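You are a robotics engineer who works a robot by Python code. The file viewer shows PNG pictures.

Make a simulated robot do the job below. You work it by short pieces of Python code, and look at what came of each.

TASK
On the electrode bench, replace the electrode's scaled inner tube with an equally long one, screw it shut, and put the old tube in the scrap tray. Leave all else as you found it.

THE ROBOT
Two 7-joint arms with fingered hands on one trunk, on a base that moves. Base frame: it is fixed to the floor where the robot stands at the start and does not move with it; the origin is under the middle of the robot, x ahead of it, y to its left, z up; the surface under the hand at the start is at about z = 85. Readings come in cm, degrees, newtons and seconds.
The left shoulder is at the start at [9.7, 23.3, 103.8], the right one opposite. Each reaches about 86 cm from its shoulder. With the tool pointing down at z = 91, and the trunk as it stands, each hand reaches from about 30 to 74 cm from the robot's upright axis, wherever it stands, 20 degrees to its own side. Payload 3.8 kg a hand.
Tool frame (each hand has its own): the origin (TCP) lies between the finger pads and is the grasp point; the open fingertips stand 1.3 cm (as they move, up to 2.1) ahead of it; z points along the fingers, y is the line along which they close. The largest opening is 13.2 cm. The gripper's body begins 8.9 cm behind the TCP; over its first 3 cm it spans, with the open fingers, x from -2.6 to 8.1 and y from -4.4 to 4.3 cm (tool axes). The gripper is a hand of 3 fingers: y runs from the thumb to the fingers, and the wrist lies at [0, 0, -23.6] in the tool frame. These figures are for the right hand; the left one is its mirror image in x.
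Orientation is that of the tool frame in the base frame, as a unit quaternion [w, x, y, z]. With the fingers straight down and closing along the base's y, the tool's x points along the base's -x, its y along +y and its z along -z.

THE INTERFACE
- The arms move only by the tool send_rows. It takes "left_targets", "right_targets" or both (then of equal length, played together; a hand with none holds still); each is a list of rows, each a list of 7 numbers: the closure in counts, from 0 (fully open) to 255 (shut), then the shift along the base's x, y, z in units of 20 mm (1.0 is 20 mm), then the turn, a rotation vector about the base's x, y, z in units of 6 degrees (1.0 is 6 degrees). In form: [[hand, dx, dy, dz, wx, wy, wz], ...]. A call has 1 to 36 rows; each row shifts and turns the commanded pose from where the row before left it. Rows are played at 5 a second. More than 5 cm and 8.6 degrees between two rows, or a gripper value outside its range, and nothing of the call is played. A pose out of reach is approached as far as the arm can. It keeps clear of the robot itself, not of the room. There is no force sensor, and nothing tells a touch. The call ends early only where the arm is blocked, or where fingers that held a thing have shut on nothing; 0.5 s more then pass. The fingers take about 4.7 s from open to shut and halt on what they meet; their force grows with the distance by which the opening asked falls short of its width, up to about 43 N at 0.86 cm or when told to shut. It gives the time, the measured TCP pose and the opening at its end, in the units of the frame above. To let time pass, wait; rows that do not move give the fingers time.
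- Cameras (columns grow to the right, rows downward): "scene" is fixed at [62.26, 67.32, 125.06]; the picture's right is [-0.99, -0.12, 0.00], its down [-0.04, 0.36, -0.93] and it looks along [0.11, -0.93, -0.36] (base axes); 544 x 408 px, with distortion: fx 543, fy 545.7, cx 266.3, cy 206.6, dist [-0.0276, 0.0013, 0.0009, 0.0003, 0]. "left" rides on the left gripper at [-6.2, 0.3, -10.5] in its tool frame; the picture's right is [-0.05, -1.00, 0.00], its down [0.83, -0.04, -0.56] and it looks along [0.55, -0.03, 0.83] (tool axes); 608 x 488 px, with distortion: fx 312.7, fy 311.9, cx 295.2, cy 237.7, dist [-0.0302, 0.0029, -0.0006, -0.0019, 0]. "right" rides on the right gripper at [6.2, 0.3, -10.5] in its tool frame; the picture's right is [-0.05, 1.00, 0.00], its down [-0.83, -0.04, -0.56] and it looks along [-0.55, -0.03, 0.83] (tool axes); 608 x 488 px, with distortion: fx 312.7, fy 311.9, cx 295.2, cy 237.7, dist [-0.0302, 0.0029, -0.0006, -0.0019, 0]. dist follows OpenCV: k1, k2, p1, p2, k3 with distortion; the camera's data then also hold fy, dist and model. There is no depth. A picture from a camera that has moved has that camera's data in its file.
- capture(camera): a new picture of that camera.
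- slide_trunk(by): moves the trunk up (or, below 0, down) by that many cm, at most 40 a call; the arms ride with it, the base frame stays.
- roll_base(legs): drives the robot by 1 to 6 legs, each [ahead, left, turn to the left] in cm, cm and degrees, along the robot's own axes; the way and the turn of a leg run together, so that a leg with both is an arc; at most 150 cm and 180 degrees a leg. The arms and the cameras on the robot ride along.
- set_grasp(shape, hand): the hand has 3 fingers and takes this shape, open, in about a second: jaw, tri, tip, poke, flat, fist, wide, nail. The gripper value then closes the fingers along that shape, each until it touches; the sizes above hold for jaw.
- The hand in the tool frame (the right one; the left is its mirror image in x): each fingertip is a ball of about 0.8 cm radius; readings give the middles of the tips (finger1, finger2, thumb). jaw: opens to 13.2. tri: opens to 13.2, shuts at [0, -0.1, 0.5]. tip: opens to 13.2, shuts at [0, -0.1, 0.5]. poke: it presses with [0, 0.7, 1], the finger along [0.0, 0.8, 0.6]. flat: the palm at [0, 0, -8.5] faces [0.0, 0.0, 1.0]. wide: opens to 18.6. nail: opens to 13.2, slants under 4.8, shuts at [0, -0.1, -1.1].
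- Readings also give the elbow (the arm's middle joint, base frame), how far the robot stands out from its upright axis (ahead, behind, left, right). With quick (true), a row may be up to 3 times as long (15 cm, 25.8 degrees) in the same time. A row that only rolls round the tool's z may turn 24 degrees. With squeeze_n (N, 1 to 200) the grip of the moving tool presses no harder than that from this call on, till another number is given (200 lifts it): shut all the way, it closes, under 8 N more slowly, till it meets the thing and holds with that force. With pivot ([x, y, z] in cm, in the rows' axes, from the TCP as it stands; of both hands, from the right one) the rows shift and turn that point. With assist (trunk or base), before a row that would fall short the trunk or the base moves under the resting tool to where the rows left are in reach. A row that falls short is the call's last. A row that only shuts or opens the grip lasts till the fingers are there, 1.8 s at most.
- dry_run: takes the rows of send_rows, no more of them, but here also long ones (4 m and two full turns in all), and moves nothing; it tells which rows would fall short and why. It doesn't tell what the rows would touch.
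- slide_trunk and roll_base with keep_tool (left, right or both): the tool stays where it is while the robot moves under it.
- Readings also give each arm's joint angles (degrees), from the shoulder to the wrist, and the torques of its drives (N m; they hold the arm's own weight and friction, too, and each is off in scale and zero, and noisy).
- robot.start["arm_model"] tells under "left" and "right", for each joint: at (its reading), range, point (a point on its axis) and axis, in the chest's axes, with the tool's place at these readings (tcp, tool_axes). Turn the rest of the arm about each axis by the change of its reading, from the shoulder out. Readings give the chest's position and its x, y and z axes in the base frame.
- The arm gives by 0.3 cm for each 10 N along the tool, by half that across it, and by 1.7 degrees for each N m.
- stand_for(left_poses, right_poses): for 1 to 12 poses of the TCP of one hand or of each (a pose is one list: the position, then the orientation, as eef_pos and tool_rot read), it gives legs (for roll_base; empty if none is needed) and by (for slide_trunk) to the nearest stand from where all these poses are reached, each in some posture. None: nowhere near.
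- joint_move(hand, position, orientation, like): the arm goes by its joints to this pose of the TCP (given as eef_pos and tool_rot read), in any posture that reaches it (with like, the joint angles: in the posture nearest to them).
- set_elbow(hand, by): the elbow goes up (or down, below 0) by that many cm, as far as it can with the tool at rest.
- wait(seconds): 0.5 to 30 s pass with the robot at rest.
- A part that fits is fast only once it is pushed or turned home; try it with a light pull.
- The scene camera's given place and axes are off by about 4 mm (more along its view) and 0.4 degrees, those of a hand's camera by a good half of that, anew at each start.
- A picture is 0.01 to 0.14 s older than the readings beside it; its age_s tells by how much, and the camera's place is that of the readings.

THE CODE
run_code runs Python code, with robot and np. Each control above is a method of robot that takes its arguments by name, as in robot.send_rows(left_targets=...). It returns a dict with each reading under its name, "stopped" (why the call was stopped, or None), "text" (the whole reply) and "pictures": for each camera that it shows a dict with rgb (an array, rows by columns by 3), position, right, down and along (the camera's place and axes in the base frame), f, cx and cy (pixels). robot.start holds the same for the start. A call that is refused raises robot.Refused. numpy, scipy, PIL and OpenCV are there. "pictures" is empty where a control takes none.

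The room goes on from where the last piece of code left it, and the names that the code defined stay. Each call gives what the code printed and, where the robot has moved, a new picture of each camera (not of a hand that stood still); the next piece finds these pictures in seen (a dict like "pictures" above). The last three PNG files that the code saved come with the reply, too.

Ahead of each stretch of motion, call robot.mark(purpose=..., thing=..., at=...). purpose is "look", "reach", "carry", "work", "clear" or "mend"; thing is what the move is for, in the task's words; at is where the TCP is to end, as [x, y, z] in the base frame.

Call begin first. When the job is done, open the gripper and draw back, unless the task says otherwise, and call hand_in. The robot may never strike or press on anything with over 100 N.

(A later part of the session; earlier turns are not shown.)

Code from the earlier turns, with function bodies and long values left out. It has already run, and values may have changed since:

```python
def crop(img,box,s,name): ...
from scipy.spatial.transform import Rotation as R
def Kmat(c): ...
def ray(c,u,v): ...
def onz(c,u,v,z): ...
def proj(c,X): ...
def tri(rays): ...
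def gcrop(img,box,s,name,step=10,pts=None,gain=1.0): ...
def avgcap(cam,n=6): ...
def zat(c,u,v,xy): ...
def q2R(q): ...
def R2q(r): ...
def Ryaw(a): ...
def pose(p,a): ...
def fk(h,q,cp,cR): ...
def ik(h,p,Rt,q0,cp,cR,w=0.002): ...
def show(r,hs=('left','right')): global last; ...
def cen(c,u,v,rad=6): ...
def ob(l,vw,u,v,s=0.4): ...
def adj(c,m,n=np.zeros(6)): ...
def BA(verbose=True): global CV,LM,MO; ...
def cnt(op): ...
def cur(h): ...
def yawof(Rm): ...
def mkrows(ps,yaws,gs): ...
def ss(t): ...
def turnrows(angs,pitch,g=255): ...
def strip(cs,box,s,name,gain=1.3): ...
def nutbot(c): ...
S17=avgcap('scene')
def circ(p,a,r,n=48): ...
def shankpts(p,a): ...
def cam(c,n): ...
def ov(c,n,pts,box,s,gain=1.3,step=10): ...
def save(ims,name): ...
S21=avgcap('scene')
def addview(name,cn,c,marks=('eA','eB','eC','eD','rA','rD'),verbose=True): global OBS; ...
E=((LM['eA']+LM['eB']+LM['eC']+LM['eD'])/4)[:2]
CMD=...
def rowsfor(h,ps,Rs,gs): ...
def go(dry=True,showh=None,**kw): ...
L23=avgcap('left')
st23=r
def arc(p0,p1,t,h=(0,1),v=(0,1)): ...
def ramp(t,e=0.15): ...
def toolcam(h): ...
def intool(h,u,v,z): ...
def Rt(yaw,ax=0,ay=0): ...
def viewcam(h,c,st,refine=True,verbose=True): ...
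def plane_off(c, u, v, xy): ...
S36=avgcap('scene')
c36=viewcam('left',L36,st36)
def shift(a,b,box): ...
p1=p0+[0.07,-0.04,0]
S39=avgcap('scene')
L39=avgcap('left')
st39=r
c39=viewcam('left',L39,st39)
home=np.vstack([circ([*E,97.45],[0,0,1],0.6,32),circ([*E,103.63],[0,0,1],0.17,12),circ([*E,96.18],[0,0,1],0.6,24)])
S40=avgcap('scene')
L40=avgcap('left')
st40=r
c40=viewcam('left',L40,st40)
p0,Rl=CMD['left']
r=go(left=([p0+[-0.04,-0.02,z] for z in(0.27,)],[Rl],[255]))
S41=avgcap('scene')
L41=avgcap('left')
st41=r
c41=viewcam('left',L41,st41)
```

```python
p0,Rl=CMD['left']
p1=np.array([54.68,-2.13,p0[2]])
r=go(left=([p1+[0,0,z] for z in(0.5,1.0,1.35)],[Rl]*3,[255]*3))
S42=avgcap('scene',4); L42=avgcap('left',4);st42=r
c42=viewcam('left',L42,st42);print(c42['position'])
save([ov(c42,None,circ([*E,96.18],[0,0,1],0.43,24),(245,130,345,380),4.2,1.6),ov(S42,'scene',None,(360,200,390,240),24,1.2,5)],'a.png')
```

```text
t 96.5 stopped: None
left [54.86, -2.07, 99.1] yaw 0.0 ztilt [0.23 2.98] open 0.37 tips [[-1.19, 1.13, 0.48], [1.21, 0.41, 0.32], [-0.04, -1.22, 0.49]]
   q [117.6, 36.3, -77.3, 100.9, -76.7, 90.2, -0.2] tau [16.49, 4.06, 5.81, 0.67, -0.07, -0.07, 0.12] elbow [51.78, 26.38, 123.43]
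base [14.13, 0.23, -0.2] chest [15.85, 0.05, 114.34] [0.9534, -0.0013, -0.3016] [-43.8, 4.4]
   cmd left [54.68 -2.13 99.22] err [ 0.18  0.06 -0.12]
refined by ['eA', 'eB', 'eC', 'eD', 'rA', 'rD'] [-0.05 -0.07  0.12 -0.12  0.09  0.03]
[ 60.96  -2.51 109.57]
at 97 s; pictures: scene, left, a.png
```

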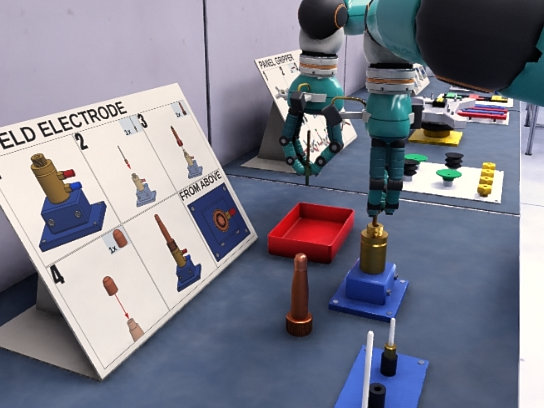

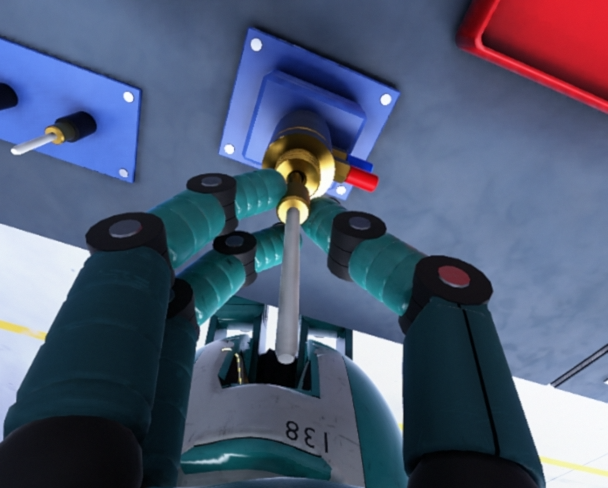

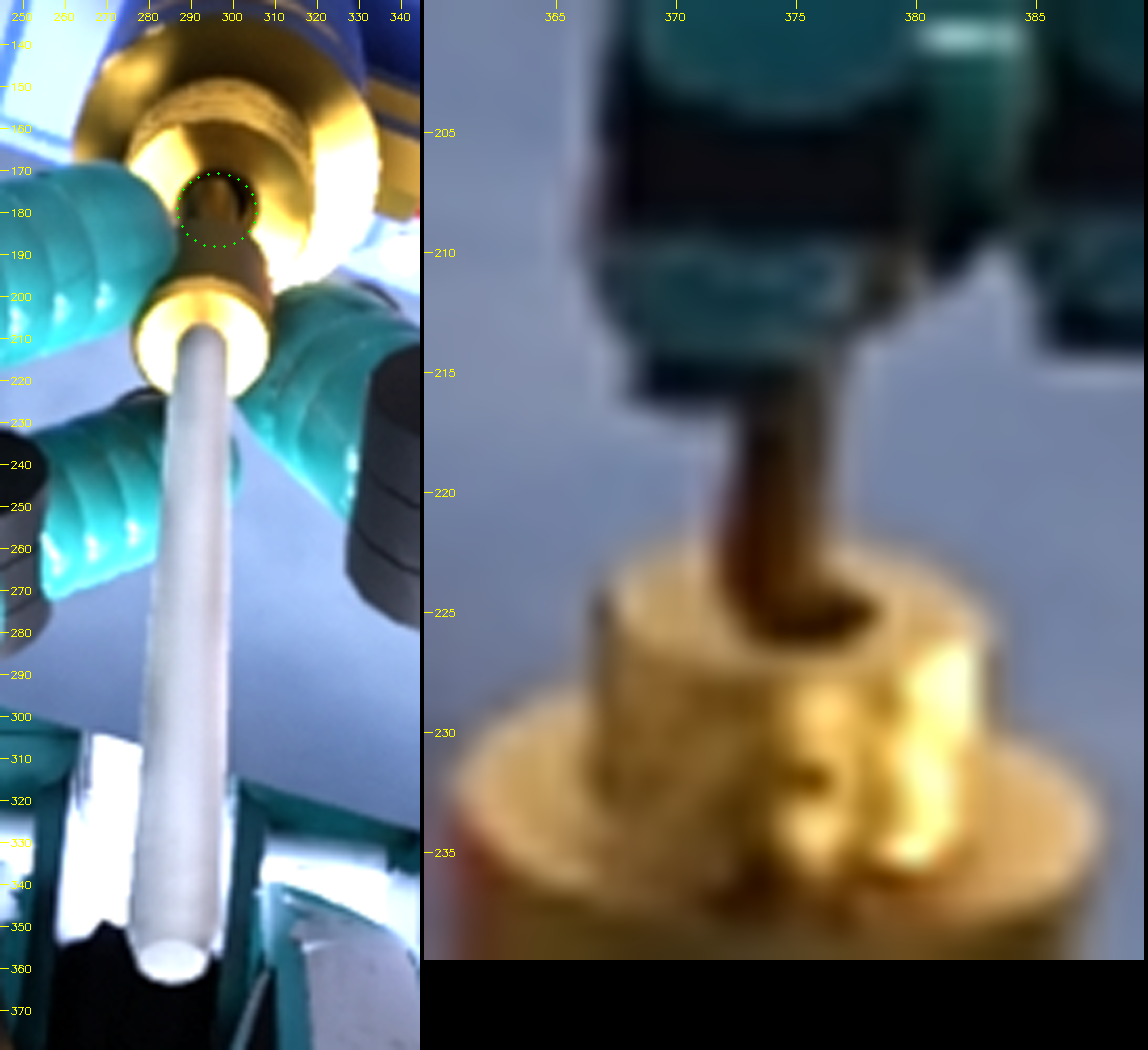

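```python
ps=[[54.59,-2.13,99.1],[54.6,-2.13,98.7],[54.63,-2.13,98.2],[54.67,-2.13,97.7],[54.69,-2.13,97.3],[54.70,-2.13,97.0],[54.70,-2.13,96.9]]
r=go(left=(ps,[Rl]*len(ps),[255]*len(ps)))
S43=avgcap('scene',4); L43=avgcap('left',4);st43=r
c43=viewcam('left',L43,st43);print(c43['position'])
save([ov(c,None,home,(245,130,345,380),4.5) for c in(c39,c43)],'a.png')
```

```text
t 98.4 stopped: None
left [54.7, -2.28, 97.12] yaw 0.1 ztilt [0.46 2.75] open 0.38 tips [[-1.18, 1.12, 0.55], [1.2, 0.16, 0.19], [-0.04, -1.01, 0.24]]
   q [115.8, 35.8, -78.5, 101.7, -79.0, 88.5, 0.5] tau [12.44, 2.28, 2.36, 1.01, -0.19, -0.14, 0.15] elbow [51.93, 26.38, 122.27]
base [14.13, 0.23, -0.2] chest [15.85, -0.03, 114.27] [0.9537, -0.0013, -0.3008] [-43.8, 4.4]
   cmd left [54.7  -2.13 96.9 ] err [ 0.   -0.15  0.22]
refined by ['eB', 'eC', 'eD', 'rA', 'rD'] [ 0.05  0.03  0.1   0.04 -0.    0.01]
[ 60.86  -2.56 107.6 ]
at 98 s; pictures: scene, left, a.png
```

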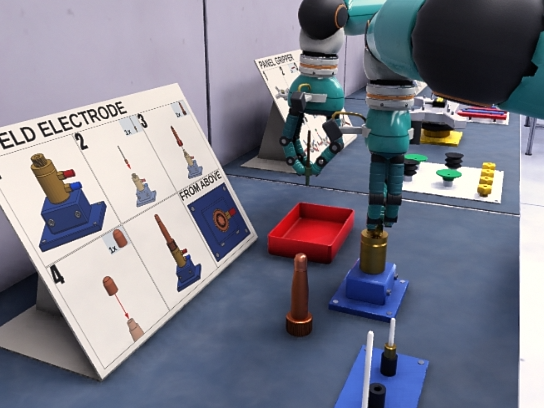

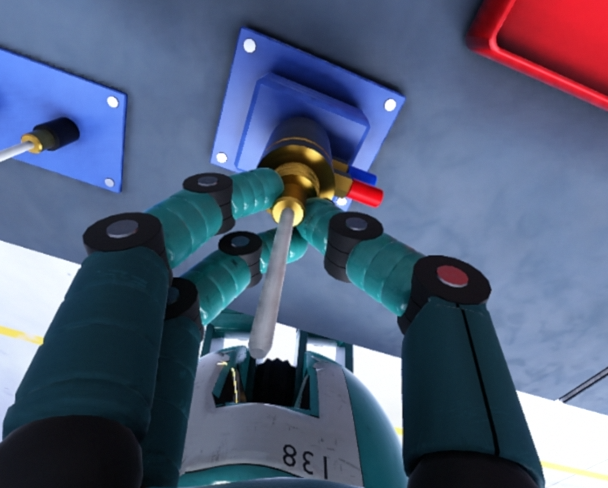

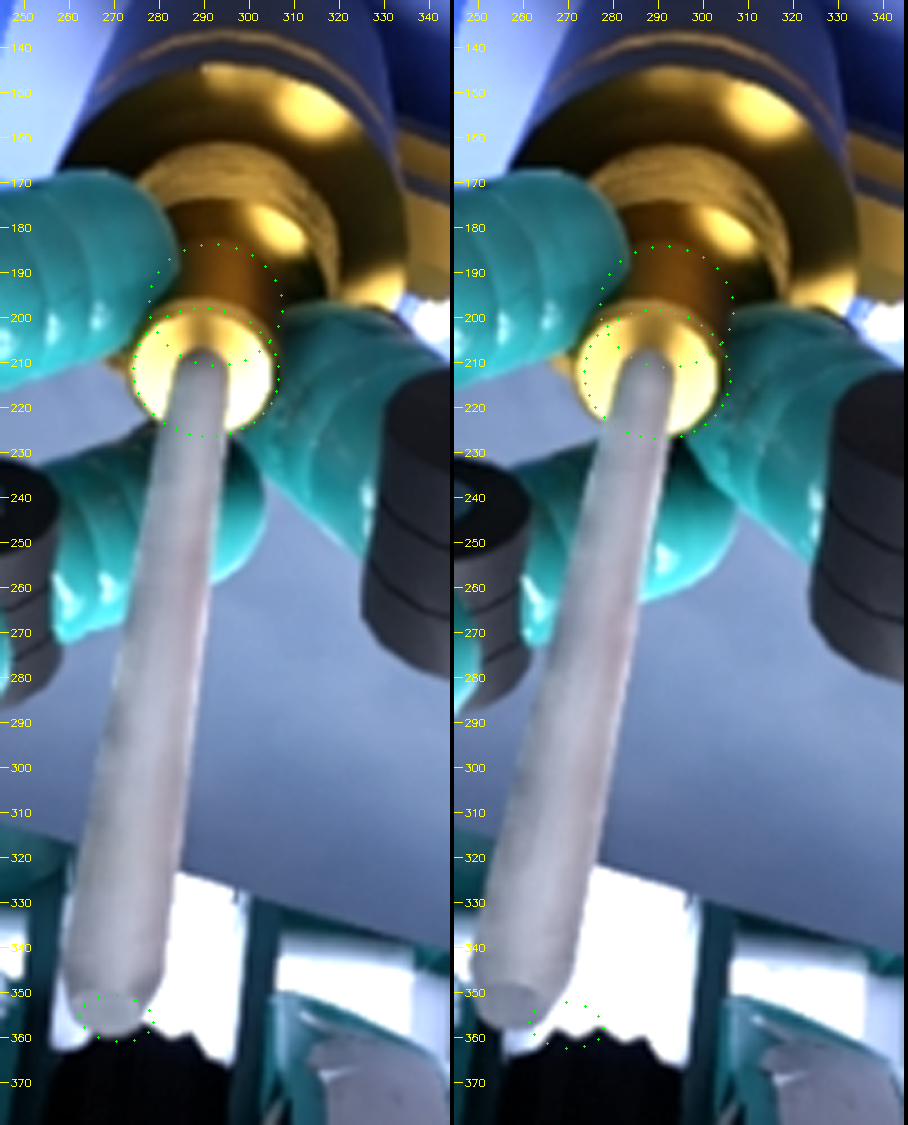

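```python
robot.mark(purpose='clear',thing="new inner tube",at=[54.9,-2.13,106.5])
p0,Rl=CMD['left']
r=go(left=([p0+[0,0,0.25],p0+[0,0,0.25]],[Rl]*2,[255,cnt(4.0)]))
L44=avgcap('left',4);st44=r;c44=viewcam('left',L44,st44)
save([ov(c,None,home,(245,130,345,380),4.5) for c in(c43,c44)],'a.png')
```

```text
t 100.0 stopped: None
left [54.73, -2.2, 96.98] yaw 0.0 ztilt [0.11 2.86] open 3.94 tips [[-1.14, 2.8, 0.47], [1.22, 2.87, 0.58], [-0.02, -3.09, 0.43]]
   q [115.7, 35.8, -78.6, 101.8, -78.9, 88.5, 0.5] tau [16.62, 3.96, 5.74, -0.1, -0.09, -0.07, 0.13] elbow [51.86, 26.38, 122.5]
base [14.13, 0.23, -0.2] chest [15.79, 0.04, 114.34] [0.9534, -0.0013, -0.3017] [-43.8, 4.4]
   cmd left [54.7  -2.13 97.15] err [ 0.03 -0.07 -0.17]
refined by ['eB', 'eC', 'eD', 'rA', 'rD'] [ 0.02  0.06  0.06  0.04 -0.    0.08]
at 100 s; pictures: scene, left, a.png
```

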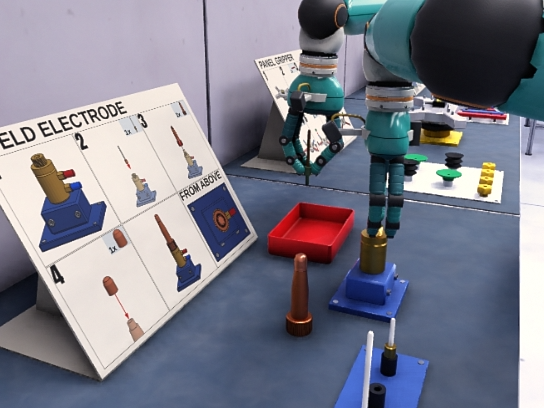

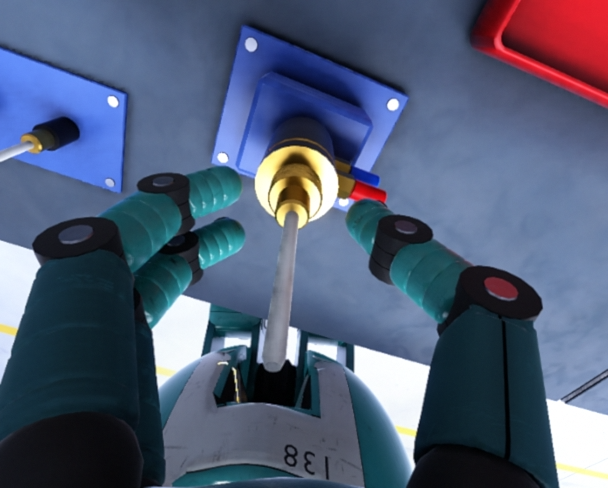

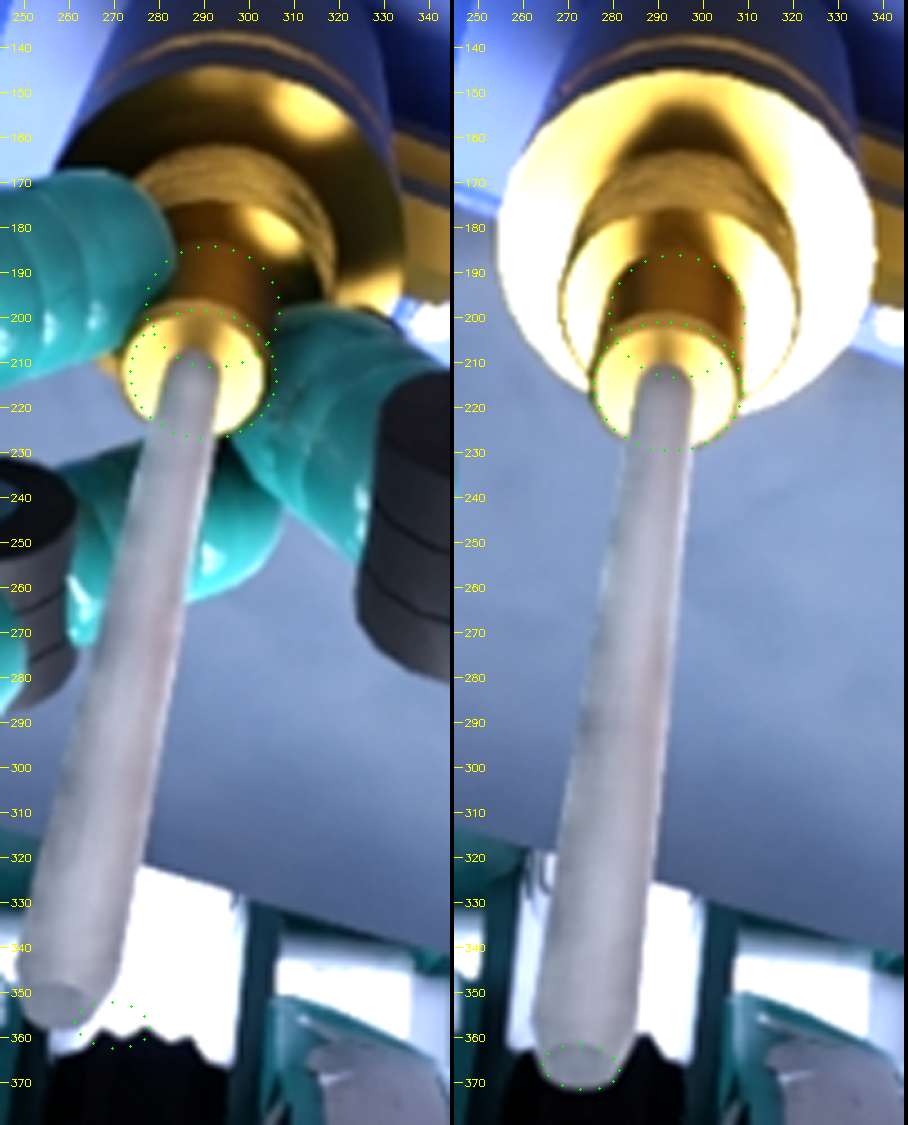

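```python
c23=viewcam('left',L23,st23)
SH=np.array([64.93,7.2])
robot.mark(purpose='reach',thing="electrode's shank",at=[*SH,88.6])
p0,Rl=CMD['left']
N=13;t=np.linspace(0,1,N+1)[1:]
ps=np.c_[p0[0]+(SH[0]-p0[0])*ss((t-0.05)/0.75),p0[1]+(SH[1]-p0[1])*ss((t-0.36)/0.64),p0[2]+4.0*ss(t/0.45)-1.6*ss((t-0.7)/0.3)]
Rs=[Rt(60*ramp((a-0.36)/0.64,0.08),3*(1-ss(a/0.5))) for a in t]
ps=list(ps)+[np.r_[SH,z] for z in(97.8,95.6,93.4,91.8,91)]
Rs+=[Rt(a) for a in(67,74,80,85,88)]
r=go(left=(ps,Rs,[cnt(4.8)]*len(ps)))
S45=avgcap('scene'); L45=avgcap('left');st45=r
c45=viewcam('left',L45,st45)
PROF=[(-2.05,1.62),(0,1.62),(0,1.05),(3.7,1.05),(6.75,0.8),(8.05,0.8),(8.75,0.3)]
sp=shankpts([*SH,87.08],[0,0,1])
save([ov(c45,None,sp,(230,120,360,370),4),ov(c23,None,sp,(260,100,330,205),8),ov(dict(CV['S'],rgb=S45['rgb']),None,sp,(275,245,325,345),9)],'a.png')
strip([S21,S45],(360,165,395,245),12,'b.png',1.0)
```

```text
refined by ['eB', 'eC', 'eD', 'rA', 'rD'] [-0.04 -0.01 -0.02 -0.22 -0.14 -0.17]
t 104.1 stopped: None
left [64.88, 7.18, 90.92] yaw 88.0 ztilt [-0.16  0.  ] open 4.7 tips [[-1.21, 3.12, 0.51], [1.24, 3.11, 0.58], [-0.02, -3.32, 0.38]]
   q [109.2, 46.5, -86.7, 91.7, -81.5, 79.2, 65.4] tau [17.59, 4.47, 5.36, 1.08, -0.03, -0.07, 0.09] elbow [50.94, 33.05, 119.62]
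base [14.13, 0.24, -0.2] chest [15.72, -0.06, 114.24] [0.9524, -0.0013, -0.3049] [-43.8, 4.4]
   cmd left [64.93  7.2  91.  ] err [-0.05 -0.02 -0.08]
refined by ['eA', 'eB', 'rD'] [ 0.16  0.06  0.03 -0.3   0.03 -0.28]
at 104 s; pictures: scene, left, a.png, b.png
```

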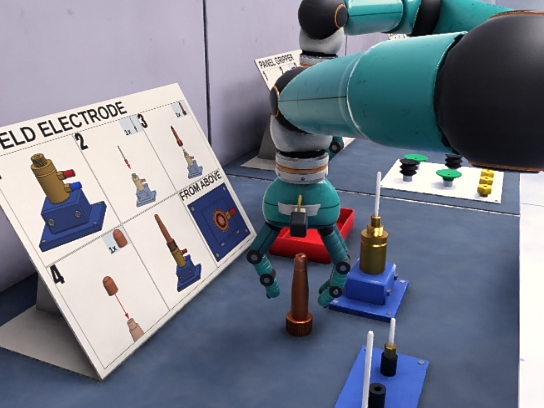

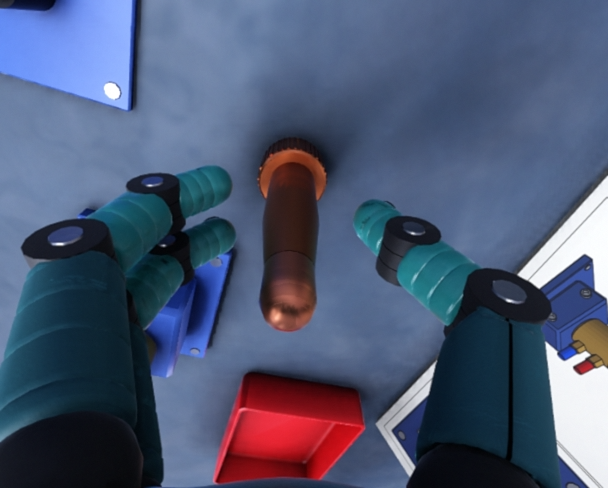

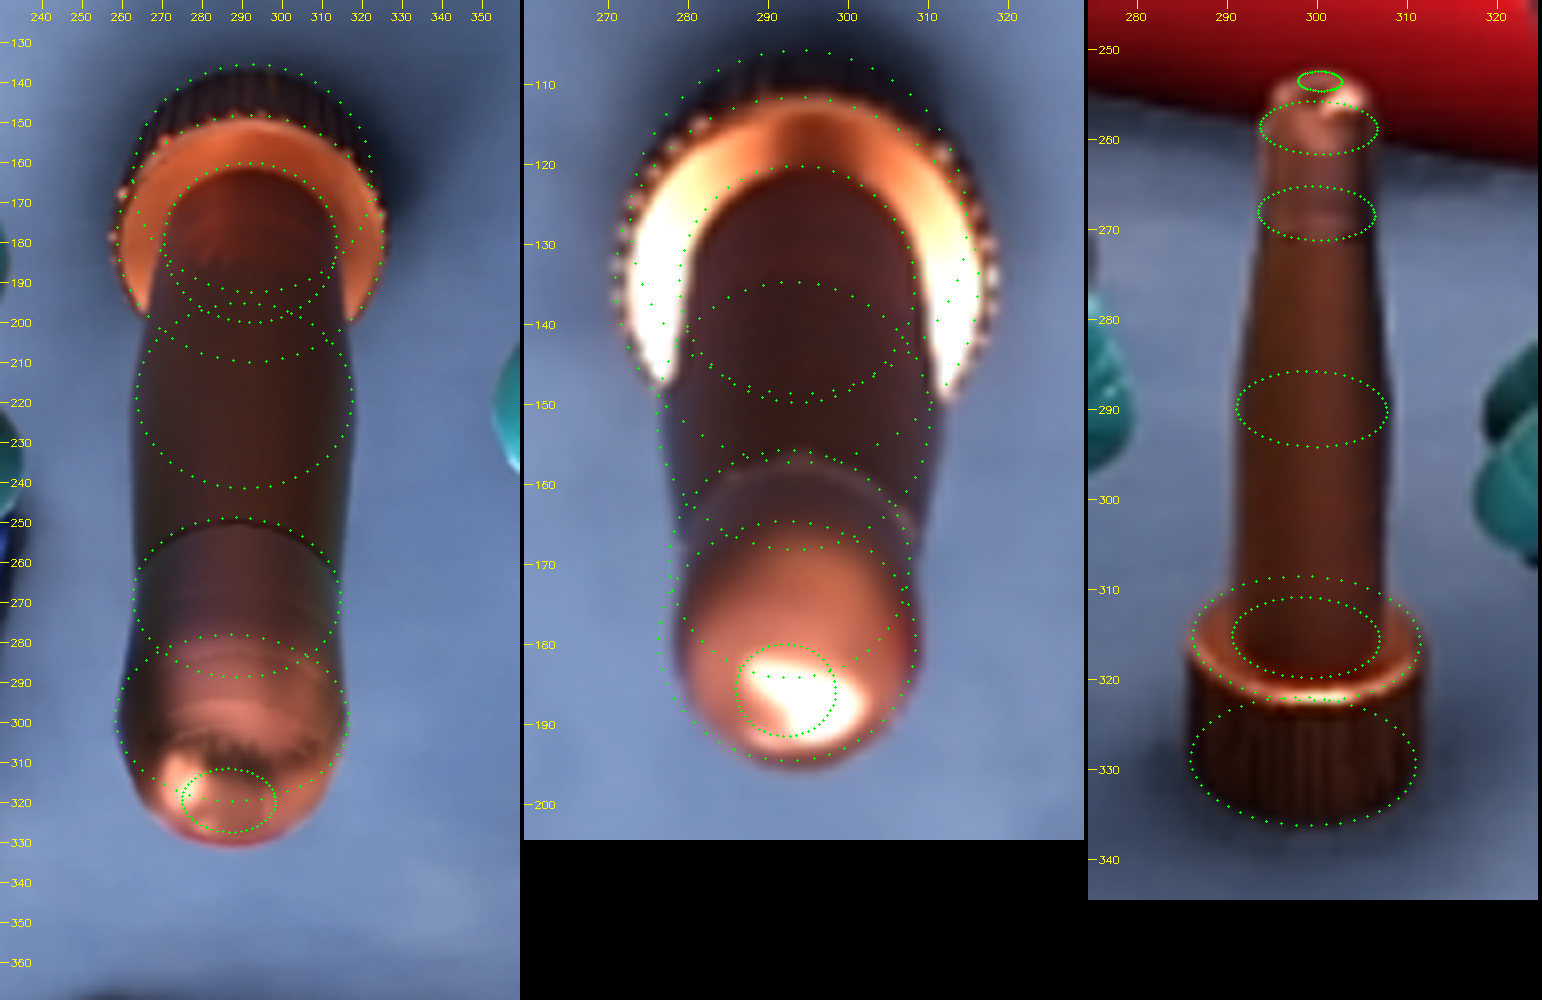

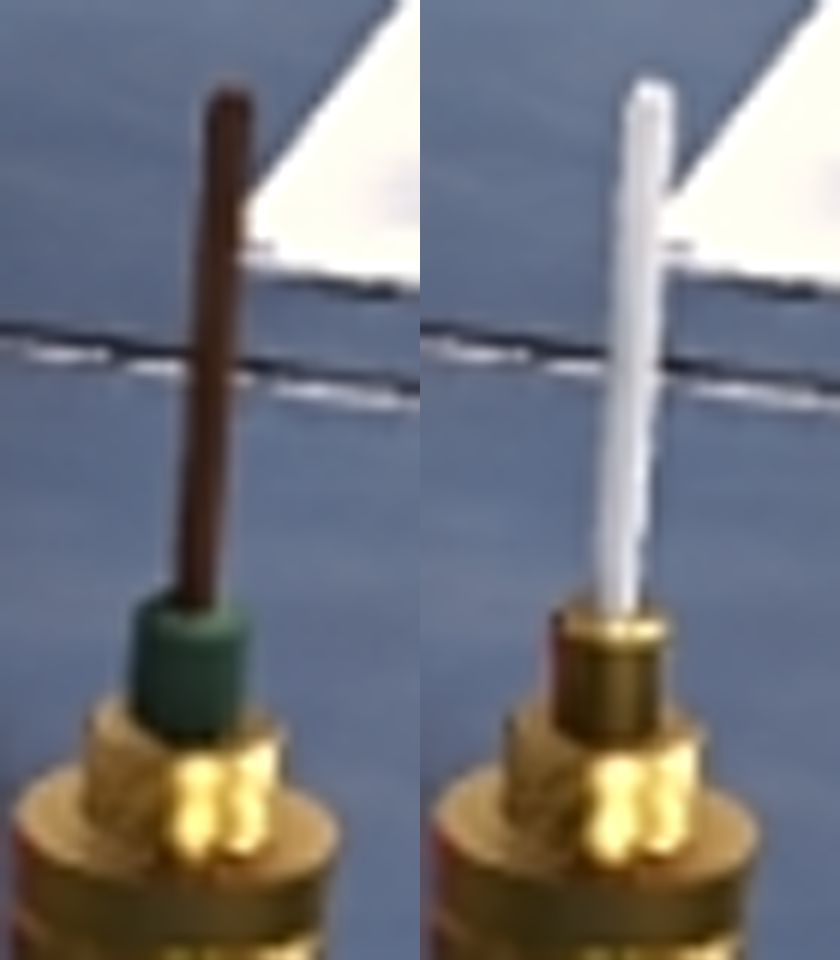

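```python
x=intool('left',292,181.3,3.87);print(x)
p0,_=CMD['left']
ctr=p0+Rt(88).apply([x[0],x[1],0])
pg=np.r_[ctr[:2],88.58]-0.17*Rt(100).apply([0,1,0]);print(ctr,pg)
t=np.linspace(0,1,5)[1:]
ps=list(arc(p0,pg,t))+[pg];Rs=[Rt(88+12*a,3.0*a) for a in t]+[Rt(100,3.0)]
r=go(left=(ps,Rs,[cnt(3.6)]*4+[255]),squeeze_n=22)
S46=avgcap('scene',4); L46=avgcap('left',4);st46=r
c46=viewcam('left',L46,st46,refine=False)
sp=shankpts([64.88,7.18,87.08],[0,0,1])
save([ov(c46,None,sp,(215,130,355,440),3.5),ov(dict(CV['S'],rgb=S46['rgb']),None,sp,(275,245,325,345),9)],'a.png')
```

```text
[-0.03  0.06  3.87]
[64.87  7.23 91.  ] [65.03  7.26 88.58]
t 106.8 stopped: None
left [64.9, 7.14, 88.61] yaw 100.0 ztilt [-3.36 -0.62] open 1.6 tips [[-1.16, 1.81, 0.49], [1.21, 1.68, 0.64], [-0.08, -1.44, 0.27]]
   q [107.2, 44.6, -88.5, 87.7, -79.4, 77.6, 74.0] tau [16.69, 3.83, 4.41, 0.7, -0.09, -0.09, 0.09] elbow [51.35, 32.38, 118.4]
base [14.13, 0.23, -0.2] chest [15.76, -0.06, 114.45] [0.9539, -0.0013, -0.3] [-43.8, 4.4]
   cmd left [65.03  7.26 88.58] err [-0.13 -0.12  0.03]
at 107 s; pictures: scene, left, a.png
```

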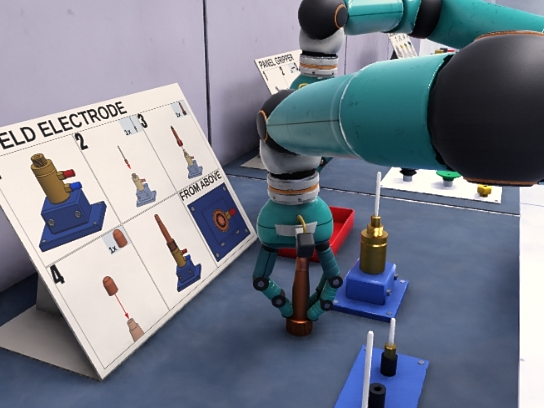

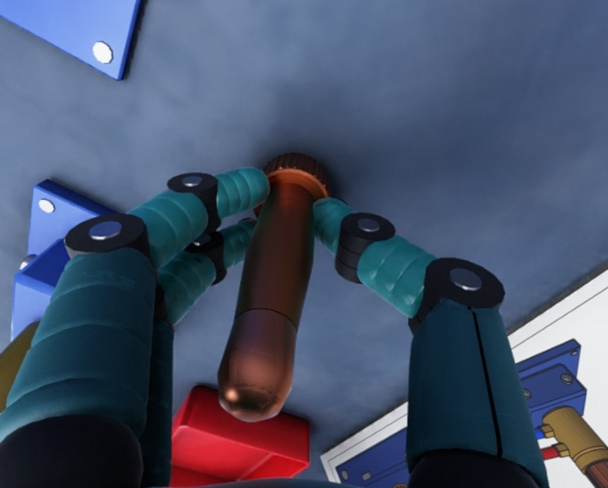

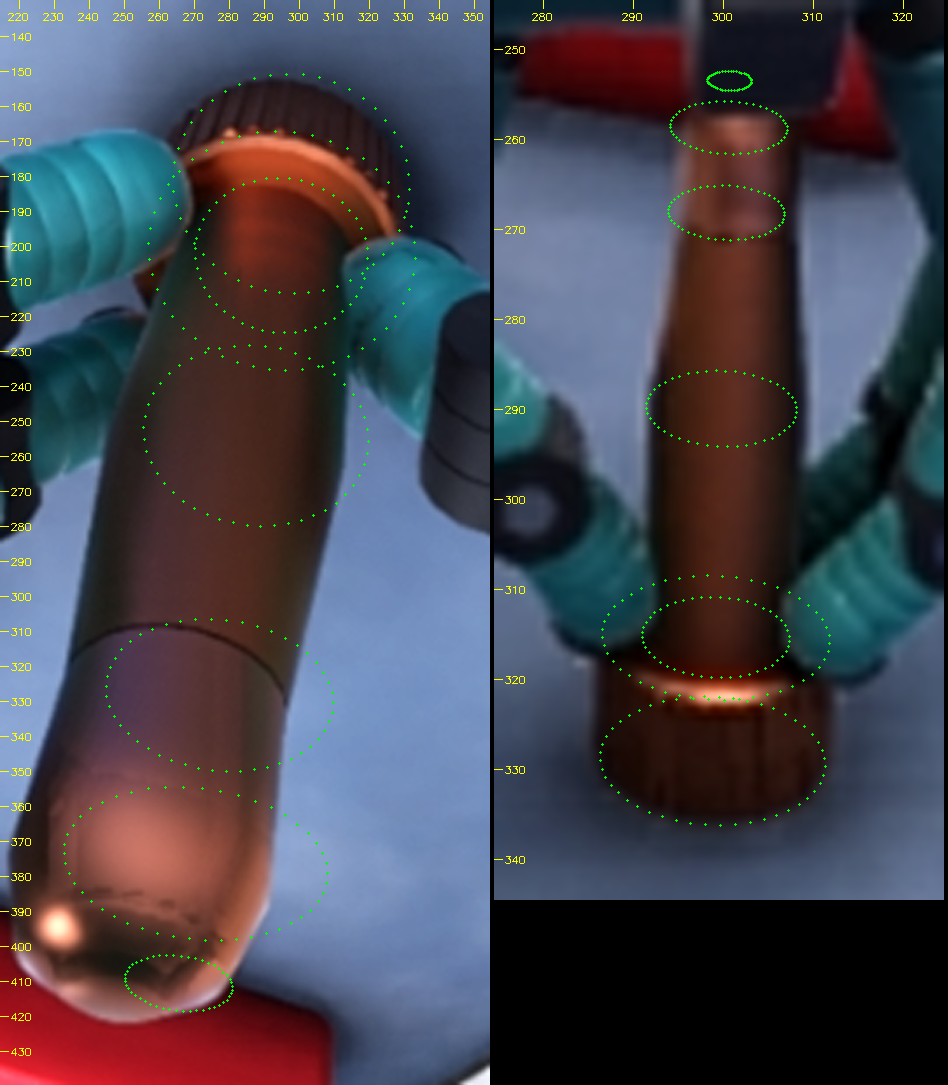

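```python
Re=Rt(160,4.1)
nb_tool=np.array([0.0,0.22-0.0717*2.05,3.55])
pe=np.r_[E,104.75]-Re.apply(nb_tool);print(pe)
robot.mark(purpose='carry',thing="electrode's shank (over the new tube)",at=[pe[0],pe[1],99.1])
p0,_=CMD['left'];N=16;t=np.linspace(0,1,N+1)[1:]
ps=arc(p0,pe+[0,0,0.7],t,(0.35,1),(0,0.68));ps[:,2]-=0.7*ss((t-0.75)/0.25)
Rs=[Rt(100+60*ramp((a-0.1)/0.9),3.0+1.1*ss(a/0.3)) for a in t]
r=go(left=(ps,Rs,[255]*N))
S47=avgcap('scene'); L47=avgcap('left');st47=r
c47=viewcam('left',L47,st47)
sp=shankpts([*E,106.8],[0,0,1])
save([ov(c47,None,sp,(215,110,355,440),3.5),ov(dict(CV['S'],rgb=S47['rgb']),None,sp,(355,75,410,195),9)],'a.png')
```

```text
[ 55.39  -1.82 108.29]
t 110.3 stopped: None
left [55.42, -1.97, 108.3] yaw 159.7 ztilt [-1.38 -3.82] open 1.49 tips [[-1.2, 1.41, 0.52], [1.24, 1.83, 0.58], [0.03, -1.28, 0.31]]
   q [133.1, 44.2, -85.0, 97.1, -59.1, 83.5, 149.1] tau [16.06, 4.33, 5.65, -2.12, 0.06, -0.2, 0.16] elbow [47.82, 28.65, 132.12]
base [14.13, 0.23, -0.2] chest [15.87, -0.07, 114.31] [0.9527, -0.0013, -0.3039] [-43.8, 4.4]
   cmd left [ 55.39  -1.82 108.29] err [ 0.03 -0.15  0.01]
refined by ['eA', 'eB', 'eC', 'eD', 'rD'] [ 0.03  0.1  -0.06  0.08 -0.02  0.03]
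at 110 s; pictures: scene, left, a.png
```

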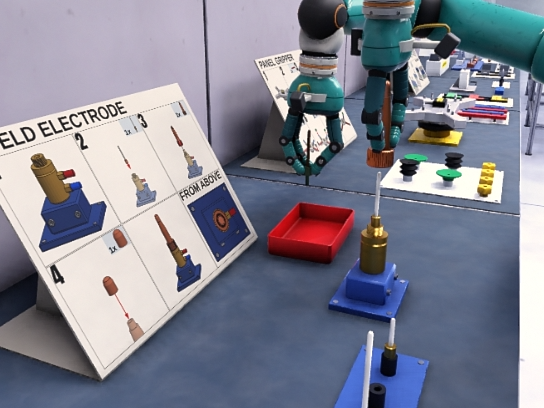

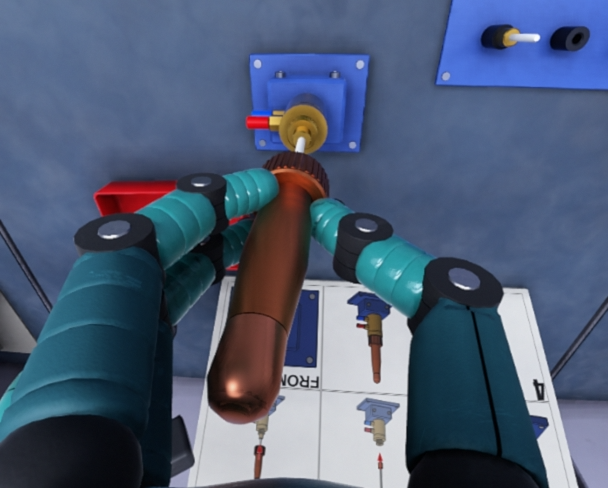

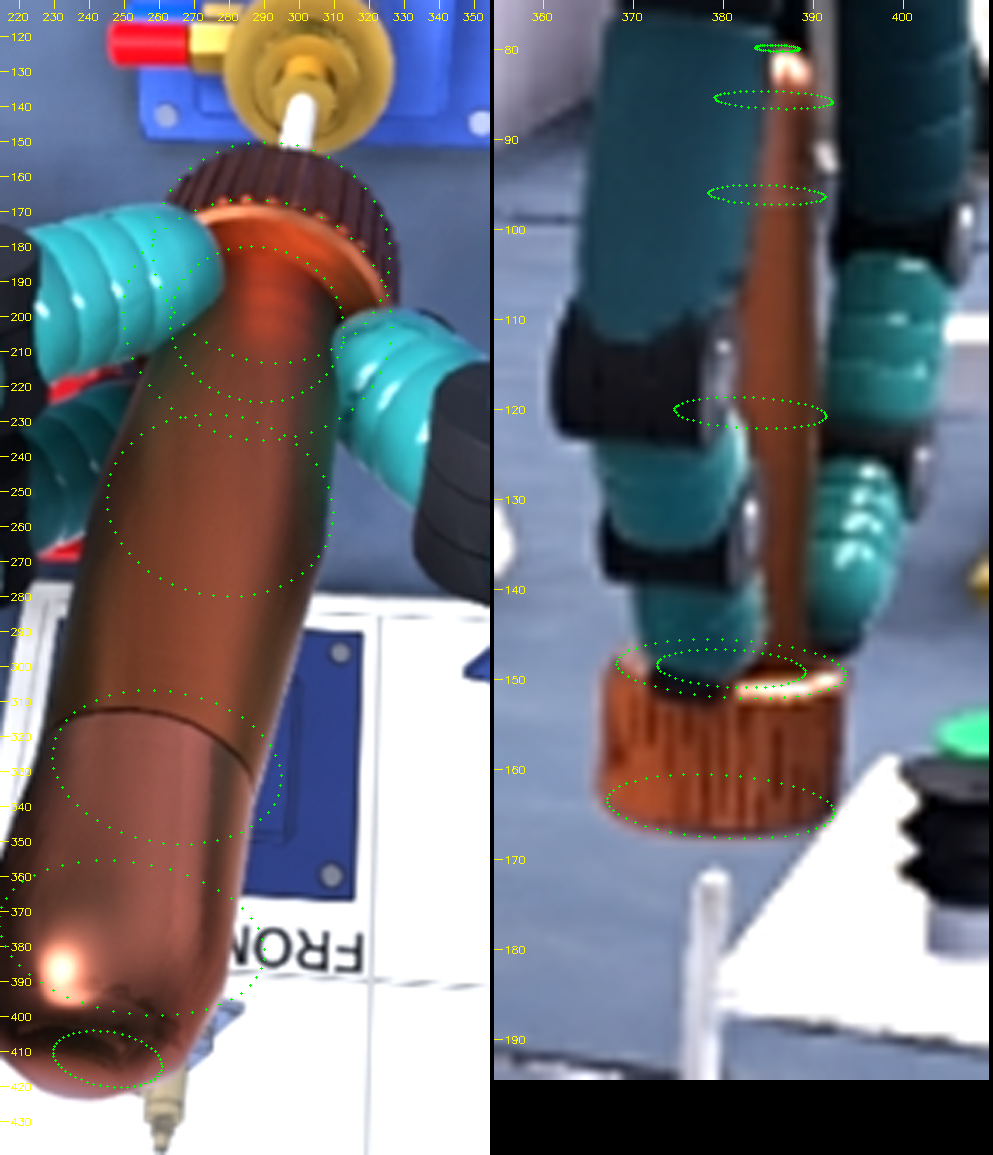

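```python
p0,R0_=CMD['left'];Rn=Rt(160,5.5)
piv=p0+R0_.apply(nb_tool)
p1=piv-Rn.apply(nb_tool)+0.08*Rt(160).apply([0,1,0])
zs=[0.3,1.1,2.3,3.7,5.1,6.4,7.4,8.0]
r=go(left=([p1+[0,0,-z] for z in zs],[Rn]*len(zs),[255]*len(zs)))
S48=avgcap('scene'); L48=avgcap('left');st48=r
c48=viewcam('left',L48,st48)
sp=shankpts([*E,98.8],[0,0,1])
save([ov(c48,None,sp,(195,110,355,440),3.5),ov(dict(CV['S'],rgb=S48['rgb']),None,sp,(350,135,405,255),9)],'a.png')
```

```text
t 112.2 stopped: None
left [55.55, -1.76, 100.21] yaw 159.9 ztilt [-1.95 -5.12] open 1.48 tips [[-1.2, 1.41, 0.52], [1.24, 1.83, 0.58], [0.03, -1.28, 0.31]]
   q [126.1, 43.6, -88.7, 102.7, -66.2, 74.5, 152.0] tau [16.7, 4.53, 6.61, -0.73, -0.11, -0.38, 0.15] elbow [49.71, 29.18, 127.96]
base [14.13, 0.23, -0.2] chest [15.87, -0.05, 114.31] [0.9527, -0.0013, -0.304] [-43.8, 4.4]
   cmd left [ 55.39  -1.81 100.28] err [ 0.16  0.05 -0.07]
refined by ['eA', 'eB', 'eC', 'rD'] [-0.04 -0.02 -0.   -0.02  0.03  0.09]
at 112 s; pictures: scene, left, a.png
```

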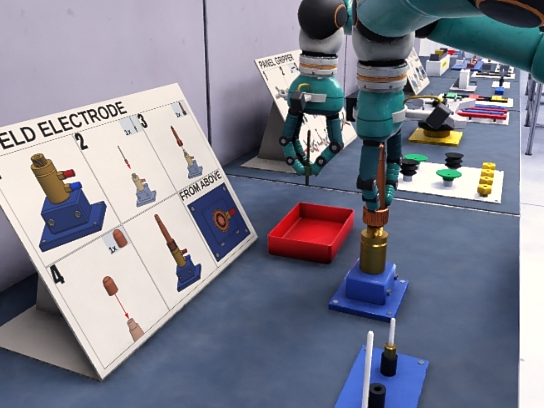

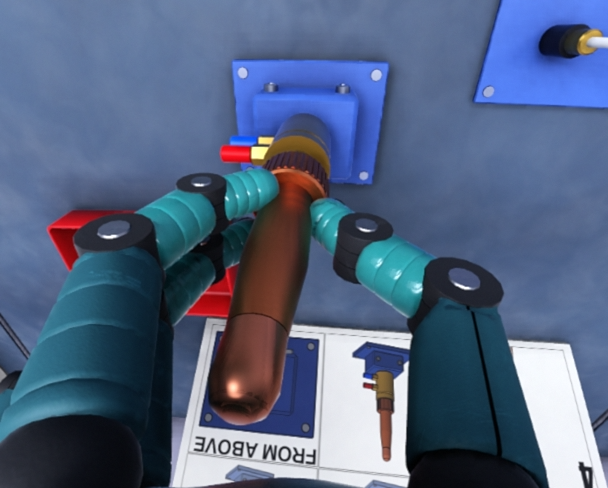

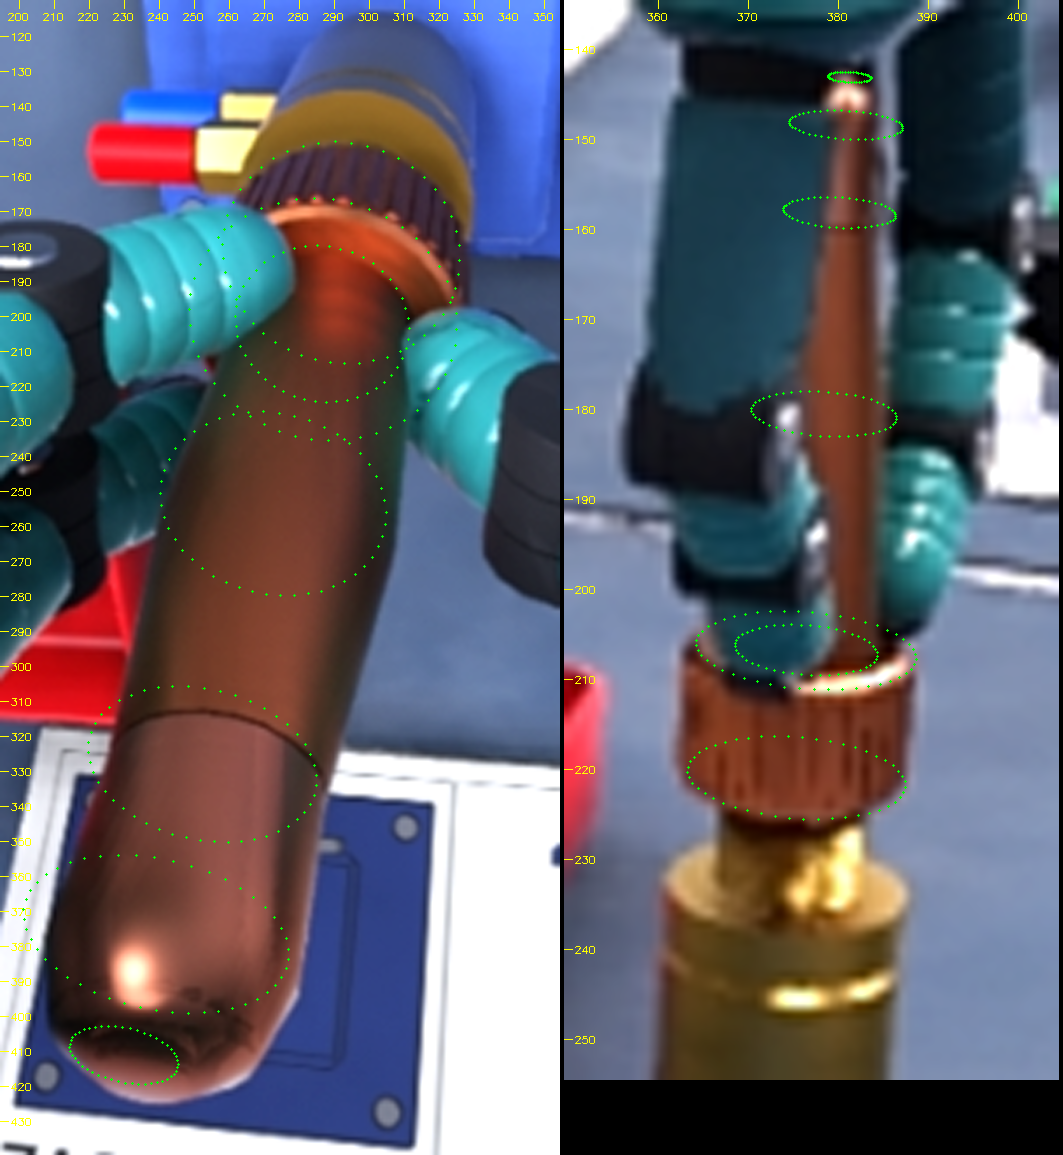

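```python
p0,Rn=CMD['left'];p1=p0+[-0.11,-0.09,0]
zs=[0.15,0.5,0.85,1.1,1.27]
r=go(left=([p1+[0,0,-z] for z in zs],[Rn]*len(zs),[255]*len(zs)))
S49=avgcap('scene'); L49=avgcap('left');st49=r
c49=viewcam('left',L49,st49)
sp=shankpts([*E,97.65],[0,0,1])
save([ov(c49,None,sp,(195,110,355,440),3.5),ov(dict(CV['S'],rgb=S49['rgb']),None,sp,(350,135,405,255),9)],'a.png')
nutbot(S17);nutbot(S49)
```

```text
t 113.4 stopped: None
left [55.32, -1.75, 99.1] yaw 159.9 ztilt [-1.95 -5.12] open 1.42 tips [[-1.2, 1.41, 0.52], [1.19, 1.42, 0.42], [0.03, -1.28, 0.31]]
   q [125.3, 43.3, -89.3, 103.5, -67.4, 73.3, 152.7] tau [14.99, 1.23, 5.57, 0.14, 0.39, -0.75, 0.13] elbow [49.95, 29.36, 127.81]
base [14.14, 0.24, -0.2] chest [15.86, -0.02, 114.32] [0.9528, -0.0013, -0.3035] [-43.8, 4.4]
   cmd left [55.28 -1.9  99.01] err [0.04 0.15 0.09]
refined by ['eA', 'eB', 'eC', 'rD'] [ 0.05 -0.02  0.01 -0.04 -0.03  0.06]
  bot [46. 46. 45. 45. 45. 44. 40. 32. 22. 17. 17. 18. 17. 15. 14. 14.] [38. 37. 37. 37. 36. 37. 39. 31.  9.  4. 18. 26. 35. 53. 55. 54.]
  bot [45. 44. 44. 43. 42. 40. 35. 28. 22. 20. 20. 20. 18. 15. 14. 13.] [37. 37. 36. 36. 35. 34. 35. 19.  6.  8. 20. 28. 37. 53. 55. 54.]
at 113 s; pictures: scene, left, a.png
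```

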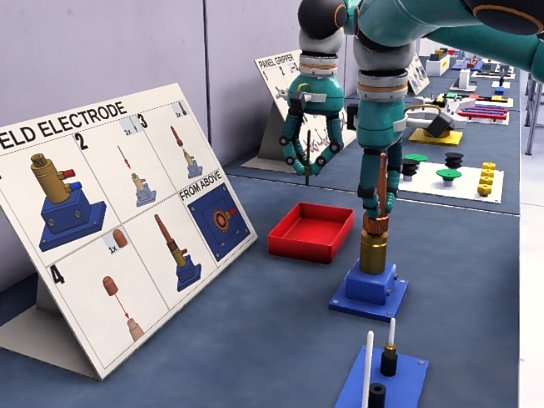

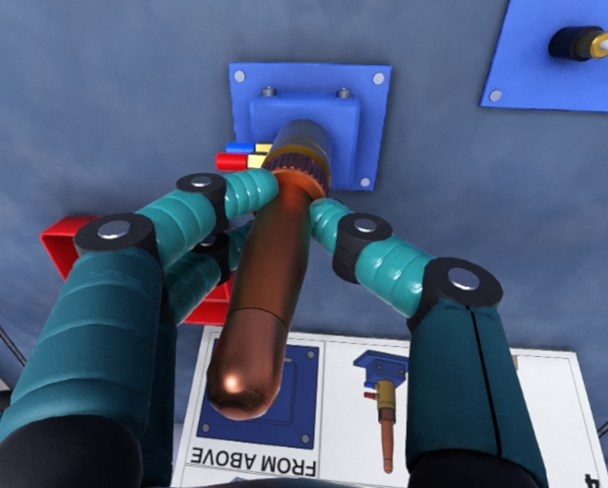

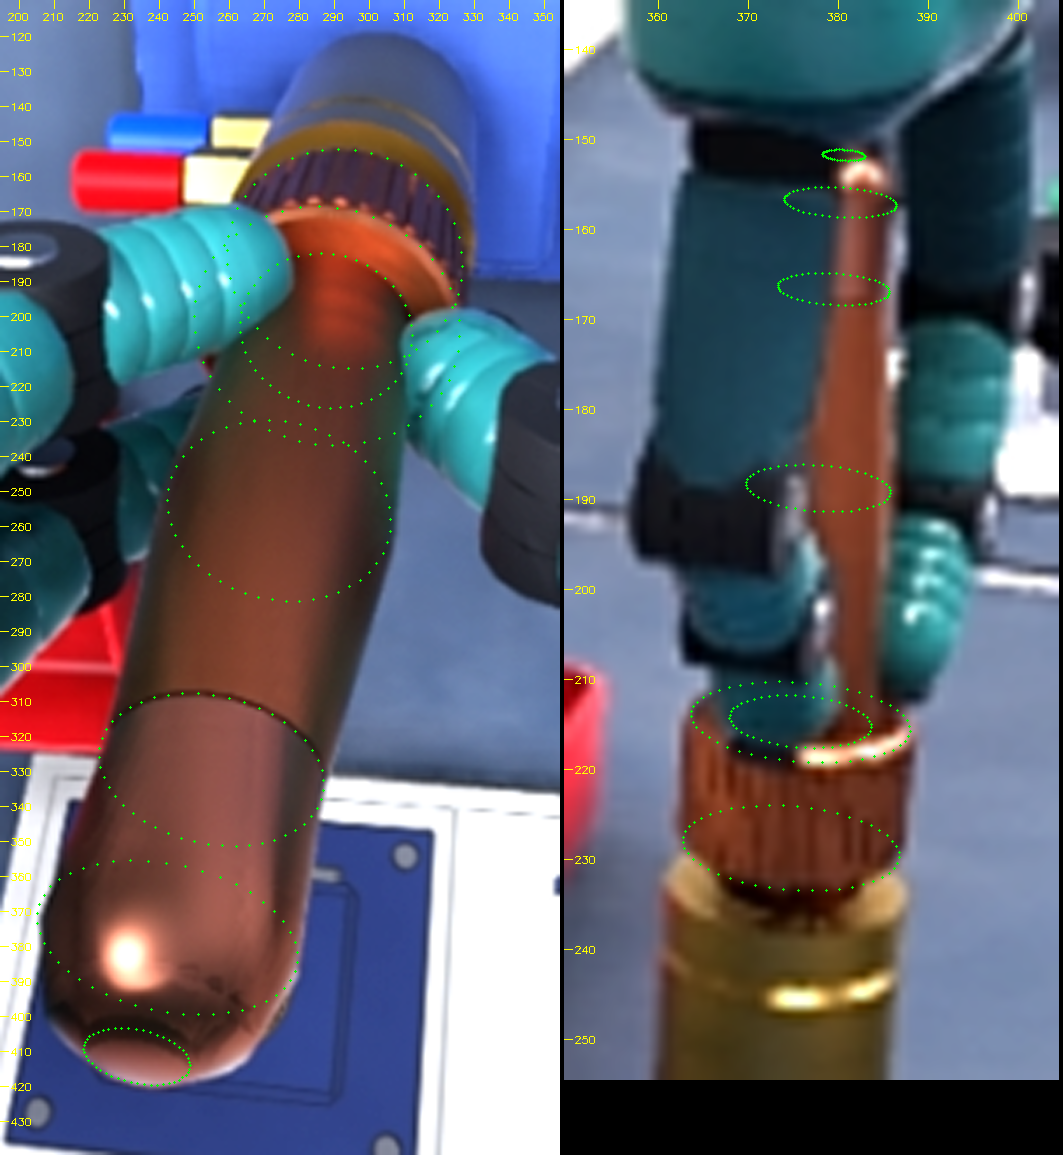

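```python
robot.mark(purpose='work',thing="electrode's shank (screw it shut)",at=[55.26,-2.16,98.5])
C=np.array([55.23,-2.2]);off=np.array([0.07,0.33]);z0=CMD['left'][0][2]
def scr(a,k=1.0):
    o=R.from_euler('z',-a,degrees=True).apply([*off,0])[:2]
    return np.r_[C+k*o,z0-0.15*a/360]
A=np.arange(1,15)*8.5
r=go(left=([scr(a) for a in A],[Rt(160-a,5.5) for a in A],[255]*len(A)))
S50=avgcap('scene'); L50=avgcap('left');st50=r
c50=viewcam('left',L50,st50)
sp=shankpts([*E,97.6],[0,0,1])
save([ov(c50,None,sp,(195,110,355,440),3.5),ov(dict(CV['S'],rgb=S50['rgb']),None,sp,(350,135,405,255),9)],'a.png')
nutbot(S17);nutbot(S49);nutbot(S50)
```

```text
t 116.6 stopped: None
left [55.56, -2.51, 99.0] yaw 40.8 ztilt [-3.59  4.4 ] open 1.49 tips [[-1.19, 1.51, 0.5], [1.21, 1.52, 0.4], [0.03, -1.28, 0.31]]
   q [117.7, 34.2, -78.4, 94.7, -73.6, 91.8, 36.3] tau [15.67, 3.2, 5.65, 0.15, -0.24, -0.6, 0.13] elbow [51.65, 25.08, 123.38]
base [14.13, 0.23, -0.2] chest [15.8, 0.11, 114.29] [0.9537, -0.0014, -0.3008] [-43.8, 4.4]
   cmd left [55.48 -2.42 98.96] err [ 0.08 -0.09  0.04]
refined by ['eB', 'eC', 'eD', 'rA'] [ 0.03  0.05  0.02 -0.03 -0.04  0.03]
  bot [46. 46. 45. 45. 45. 44. 40. 32. 22. 17. 17. 18. 17. 15. 14. 14.] [38. 37. 37. 37. 36. 37. 39. 31.  9.  4. 18. 26. 35. 53. 55. 54.]
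  bot [45. 44. 44. 43. 42. 40. 35. 28. 22. 20. 20. 20. 18. 15. 14. 13.] [37. 37. 36. 36. 35. 34. 35. 19.  6.  8. 20. 28. 37. 53. 55. 54.]
  bot [40. 40. 40. 39. 39. 38. 35. 27. 19. 15. 16. 17. 16. 15. 14. 13.] [34. 35. 36. 36. 35. 34. 36. 23.  4.  5. 16. 21. 32. 52. 55. 54.]
at 117 s; pictures: scene, left, a.png
```

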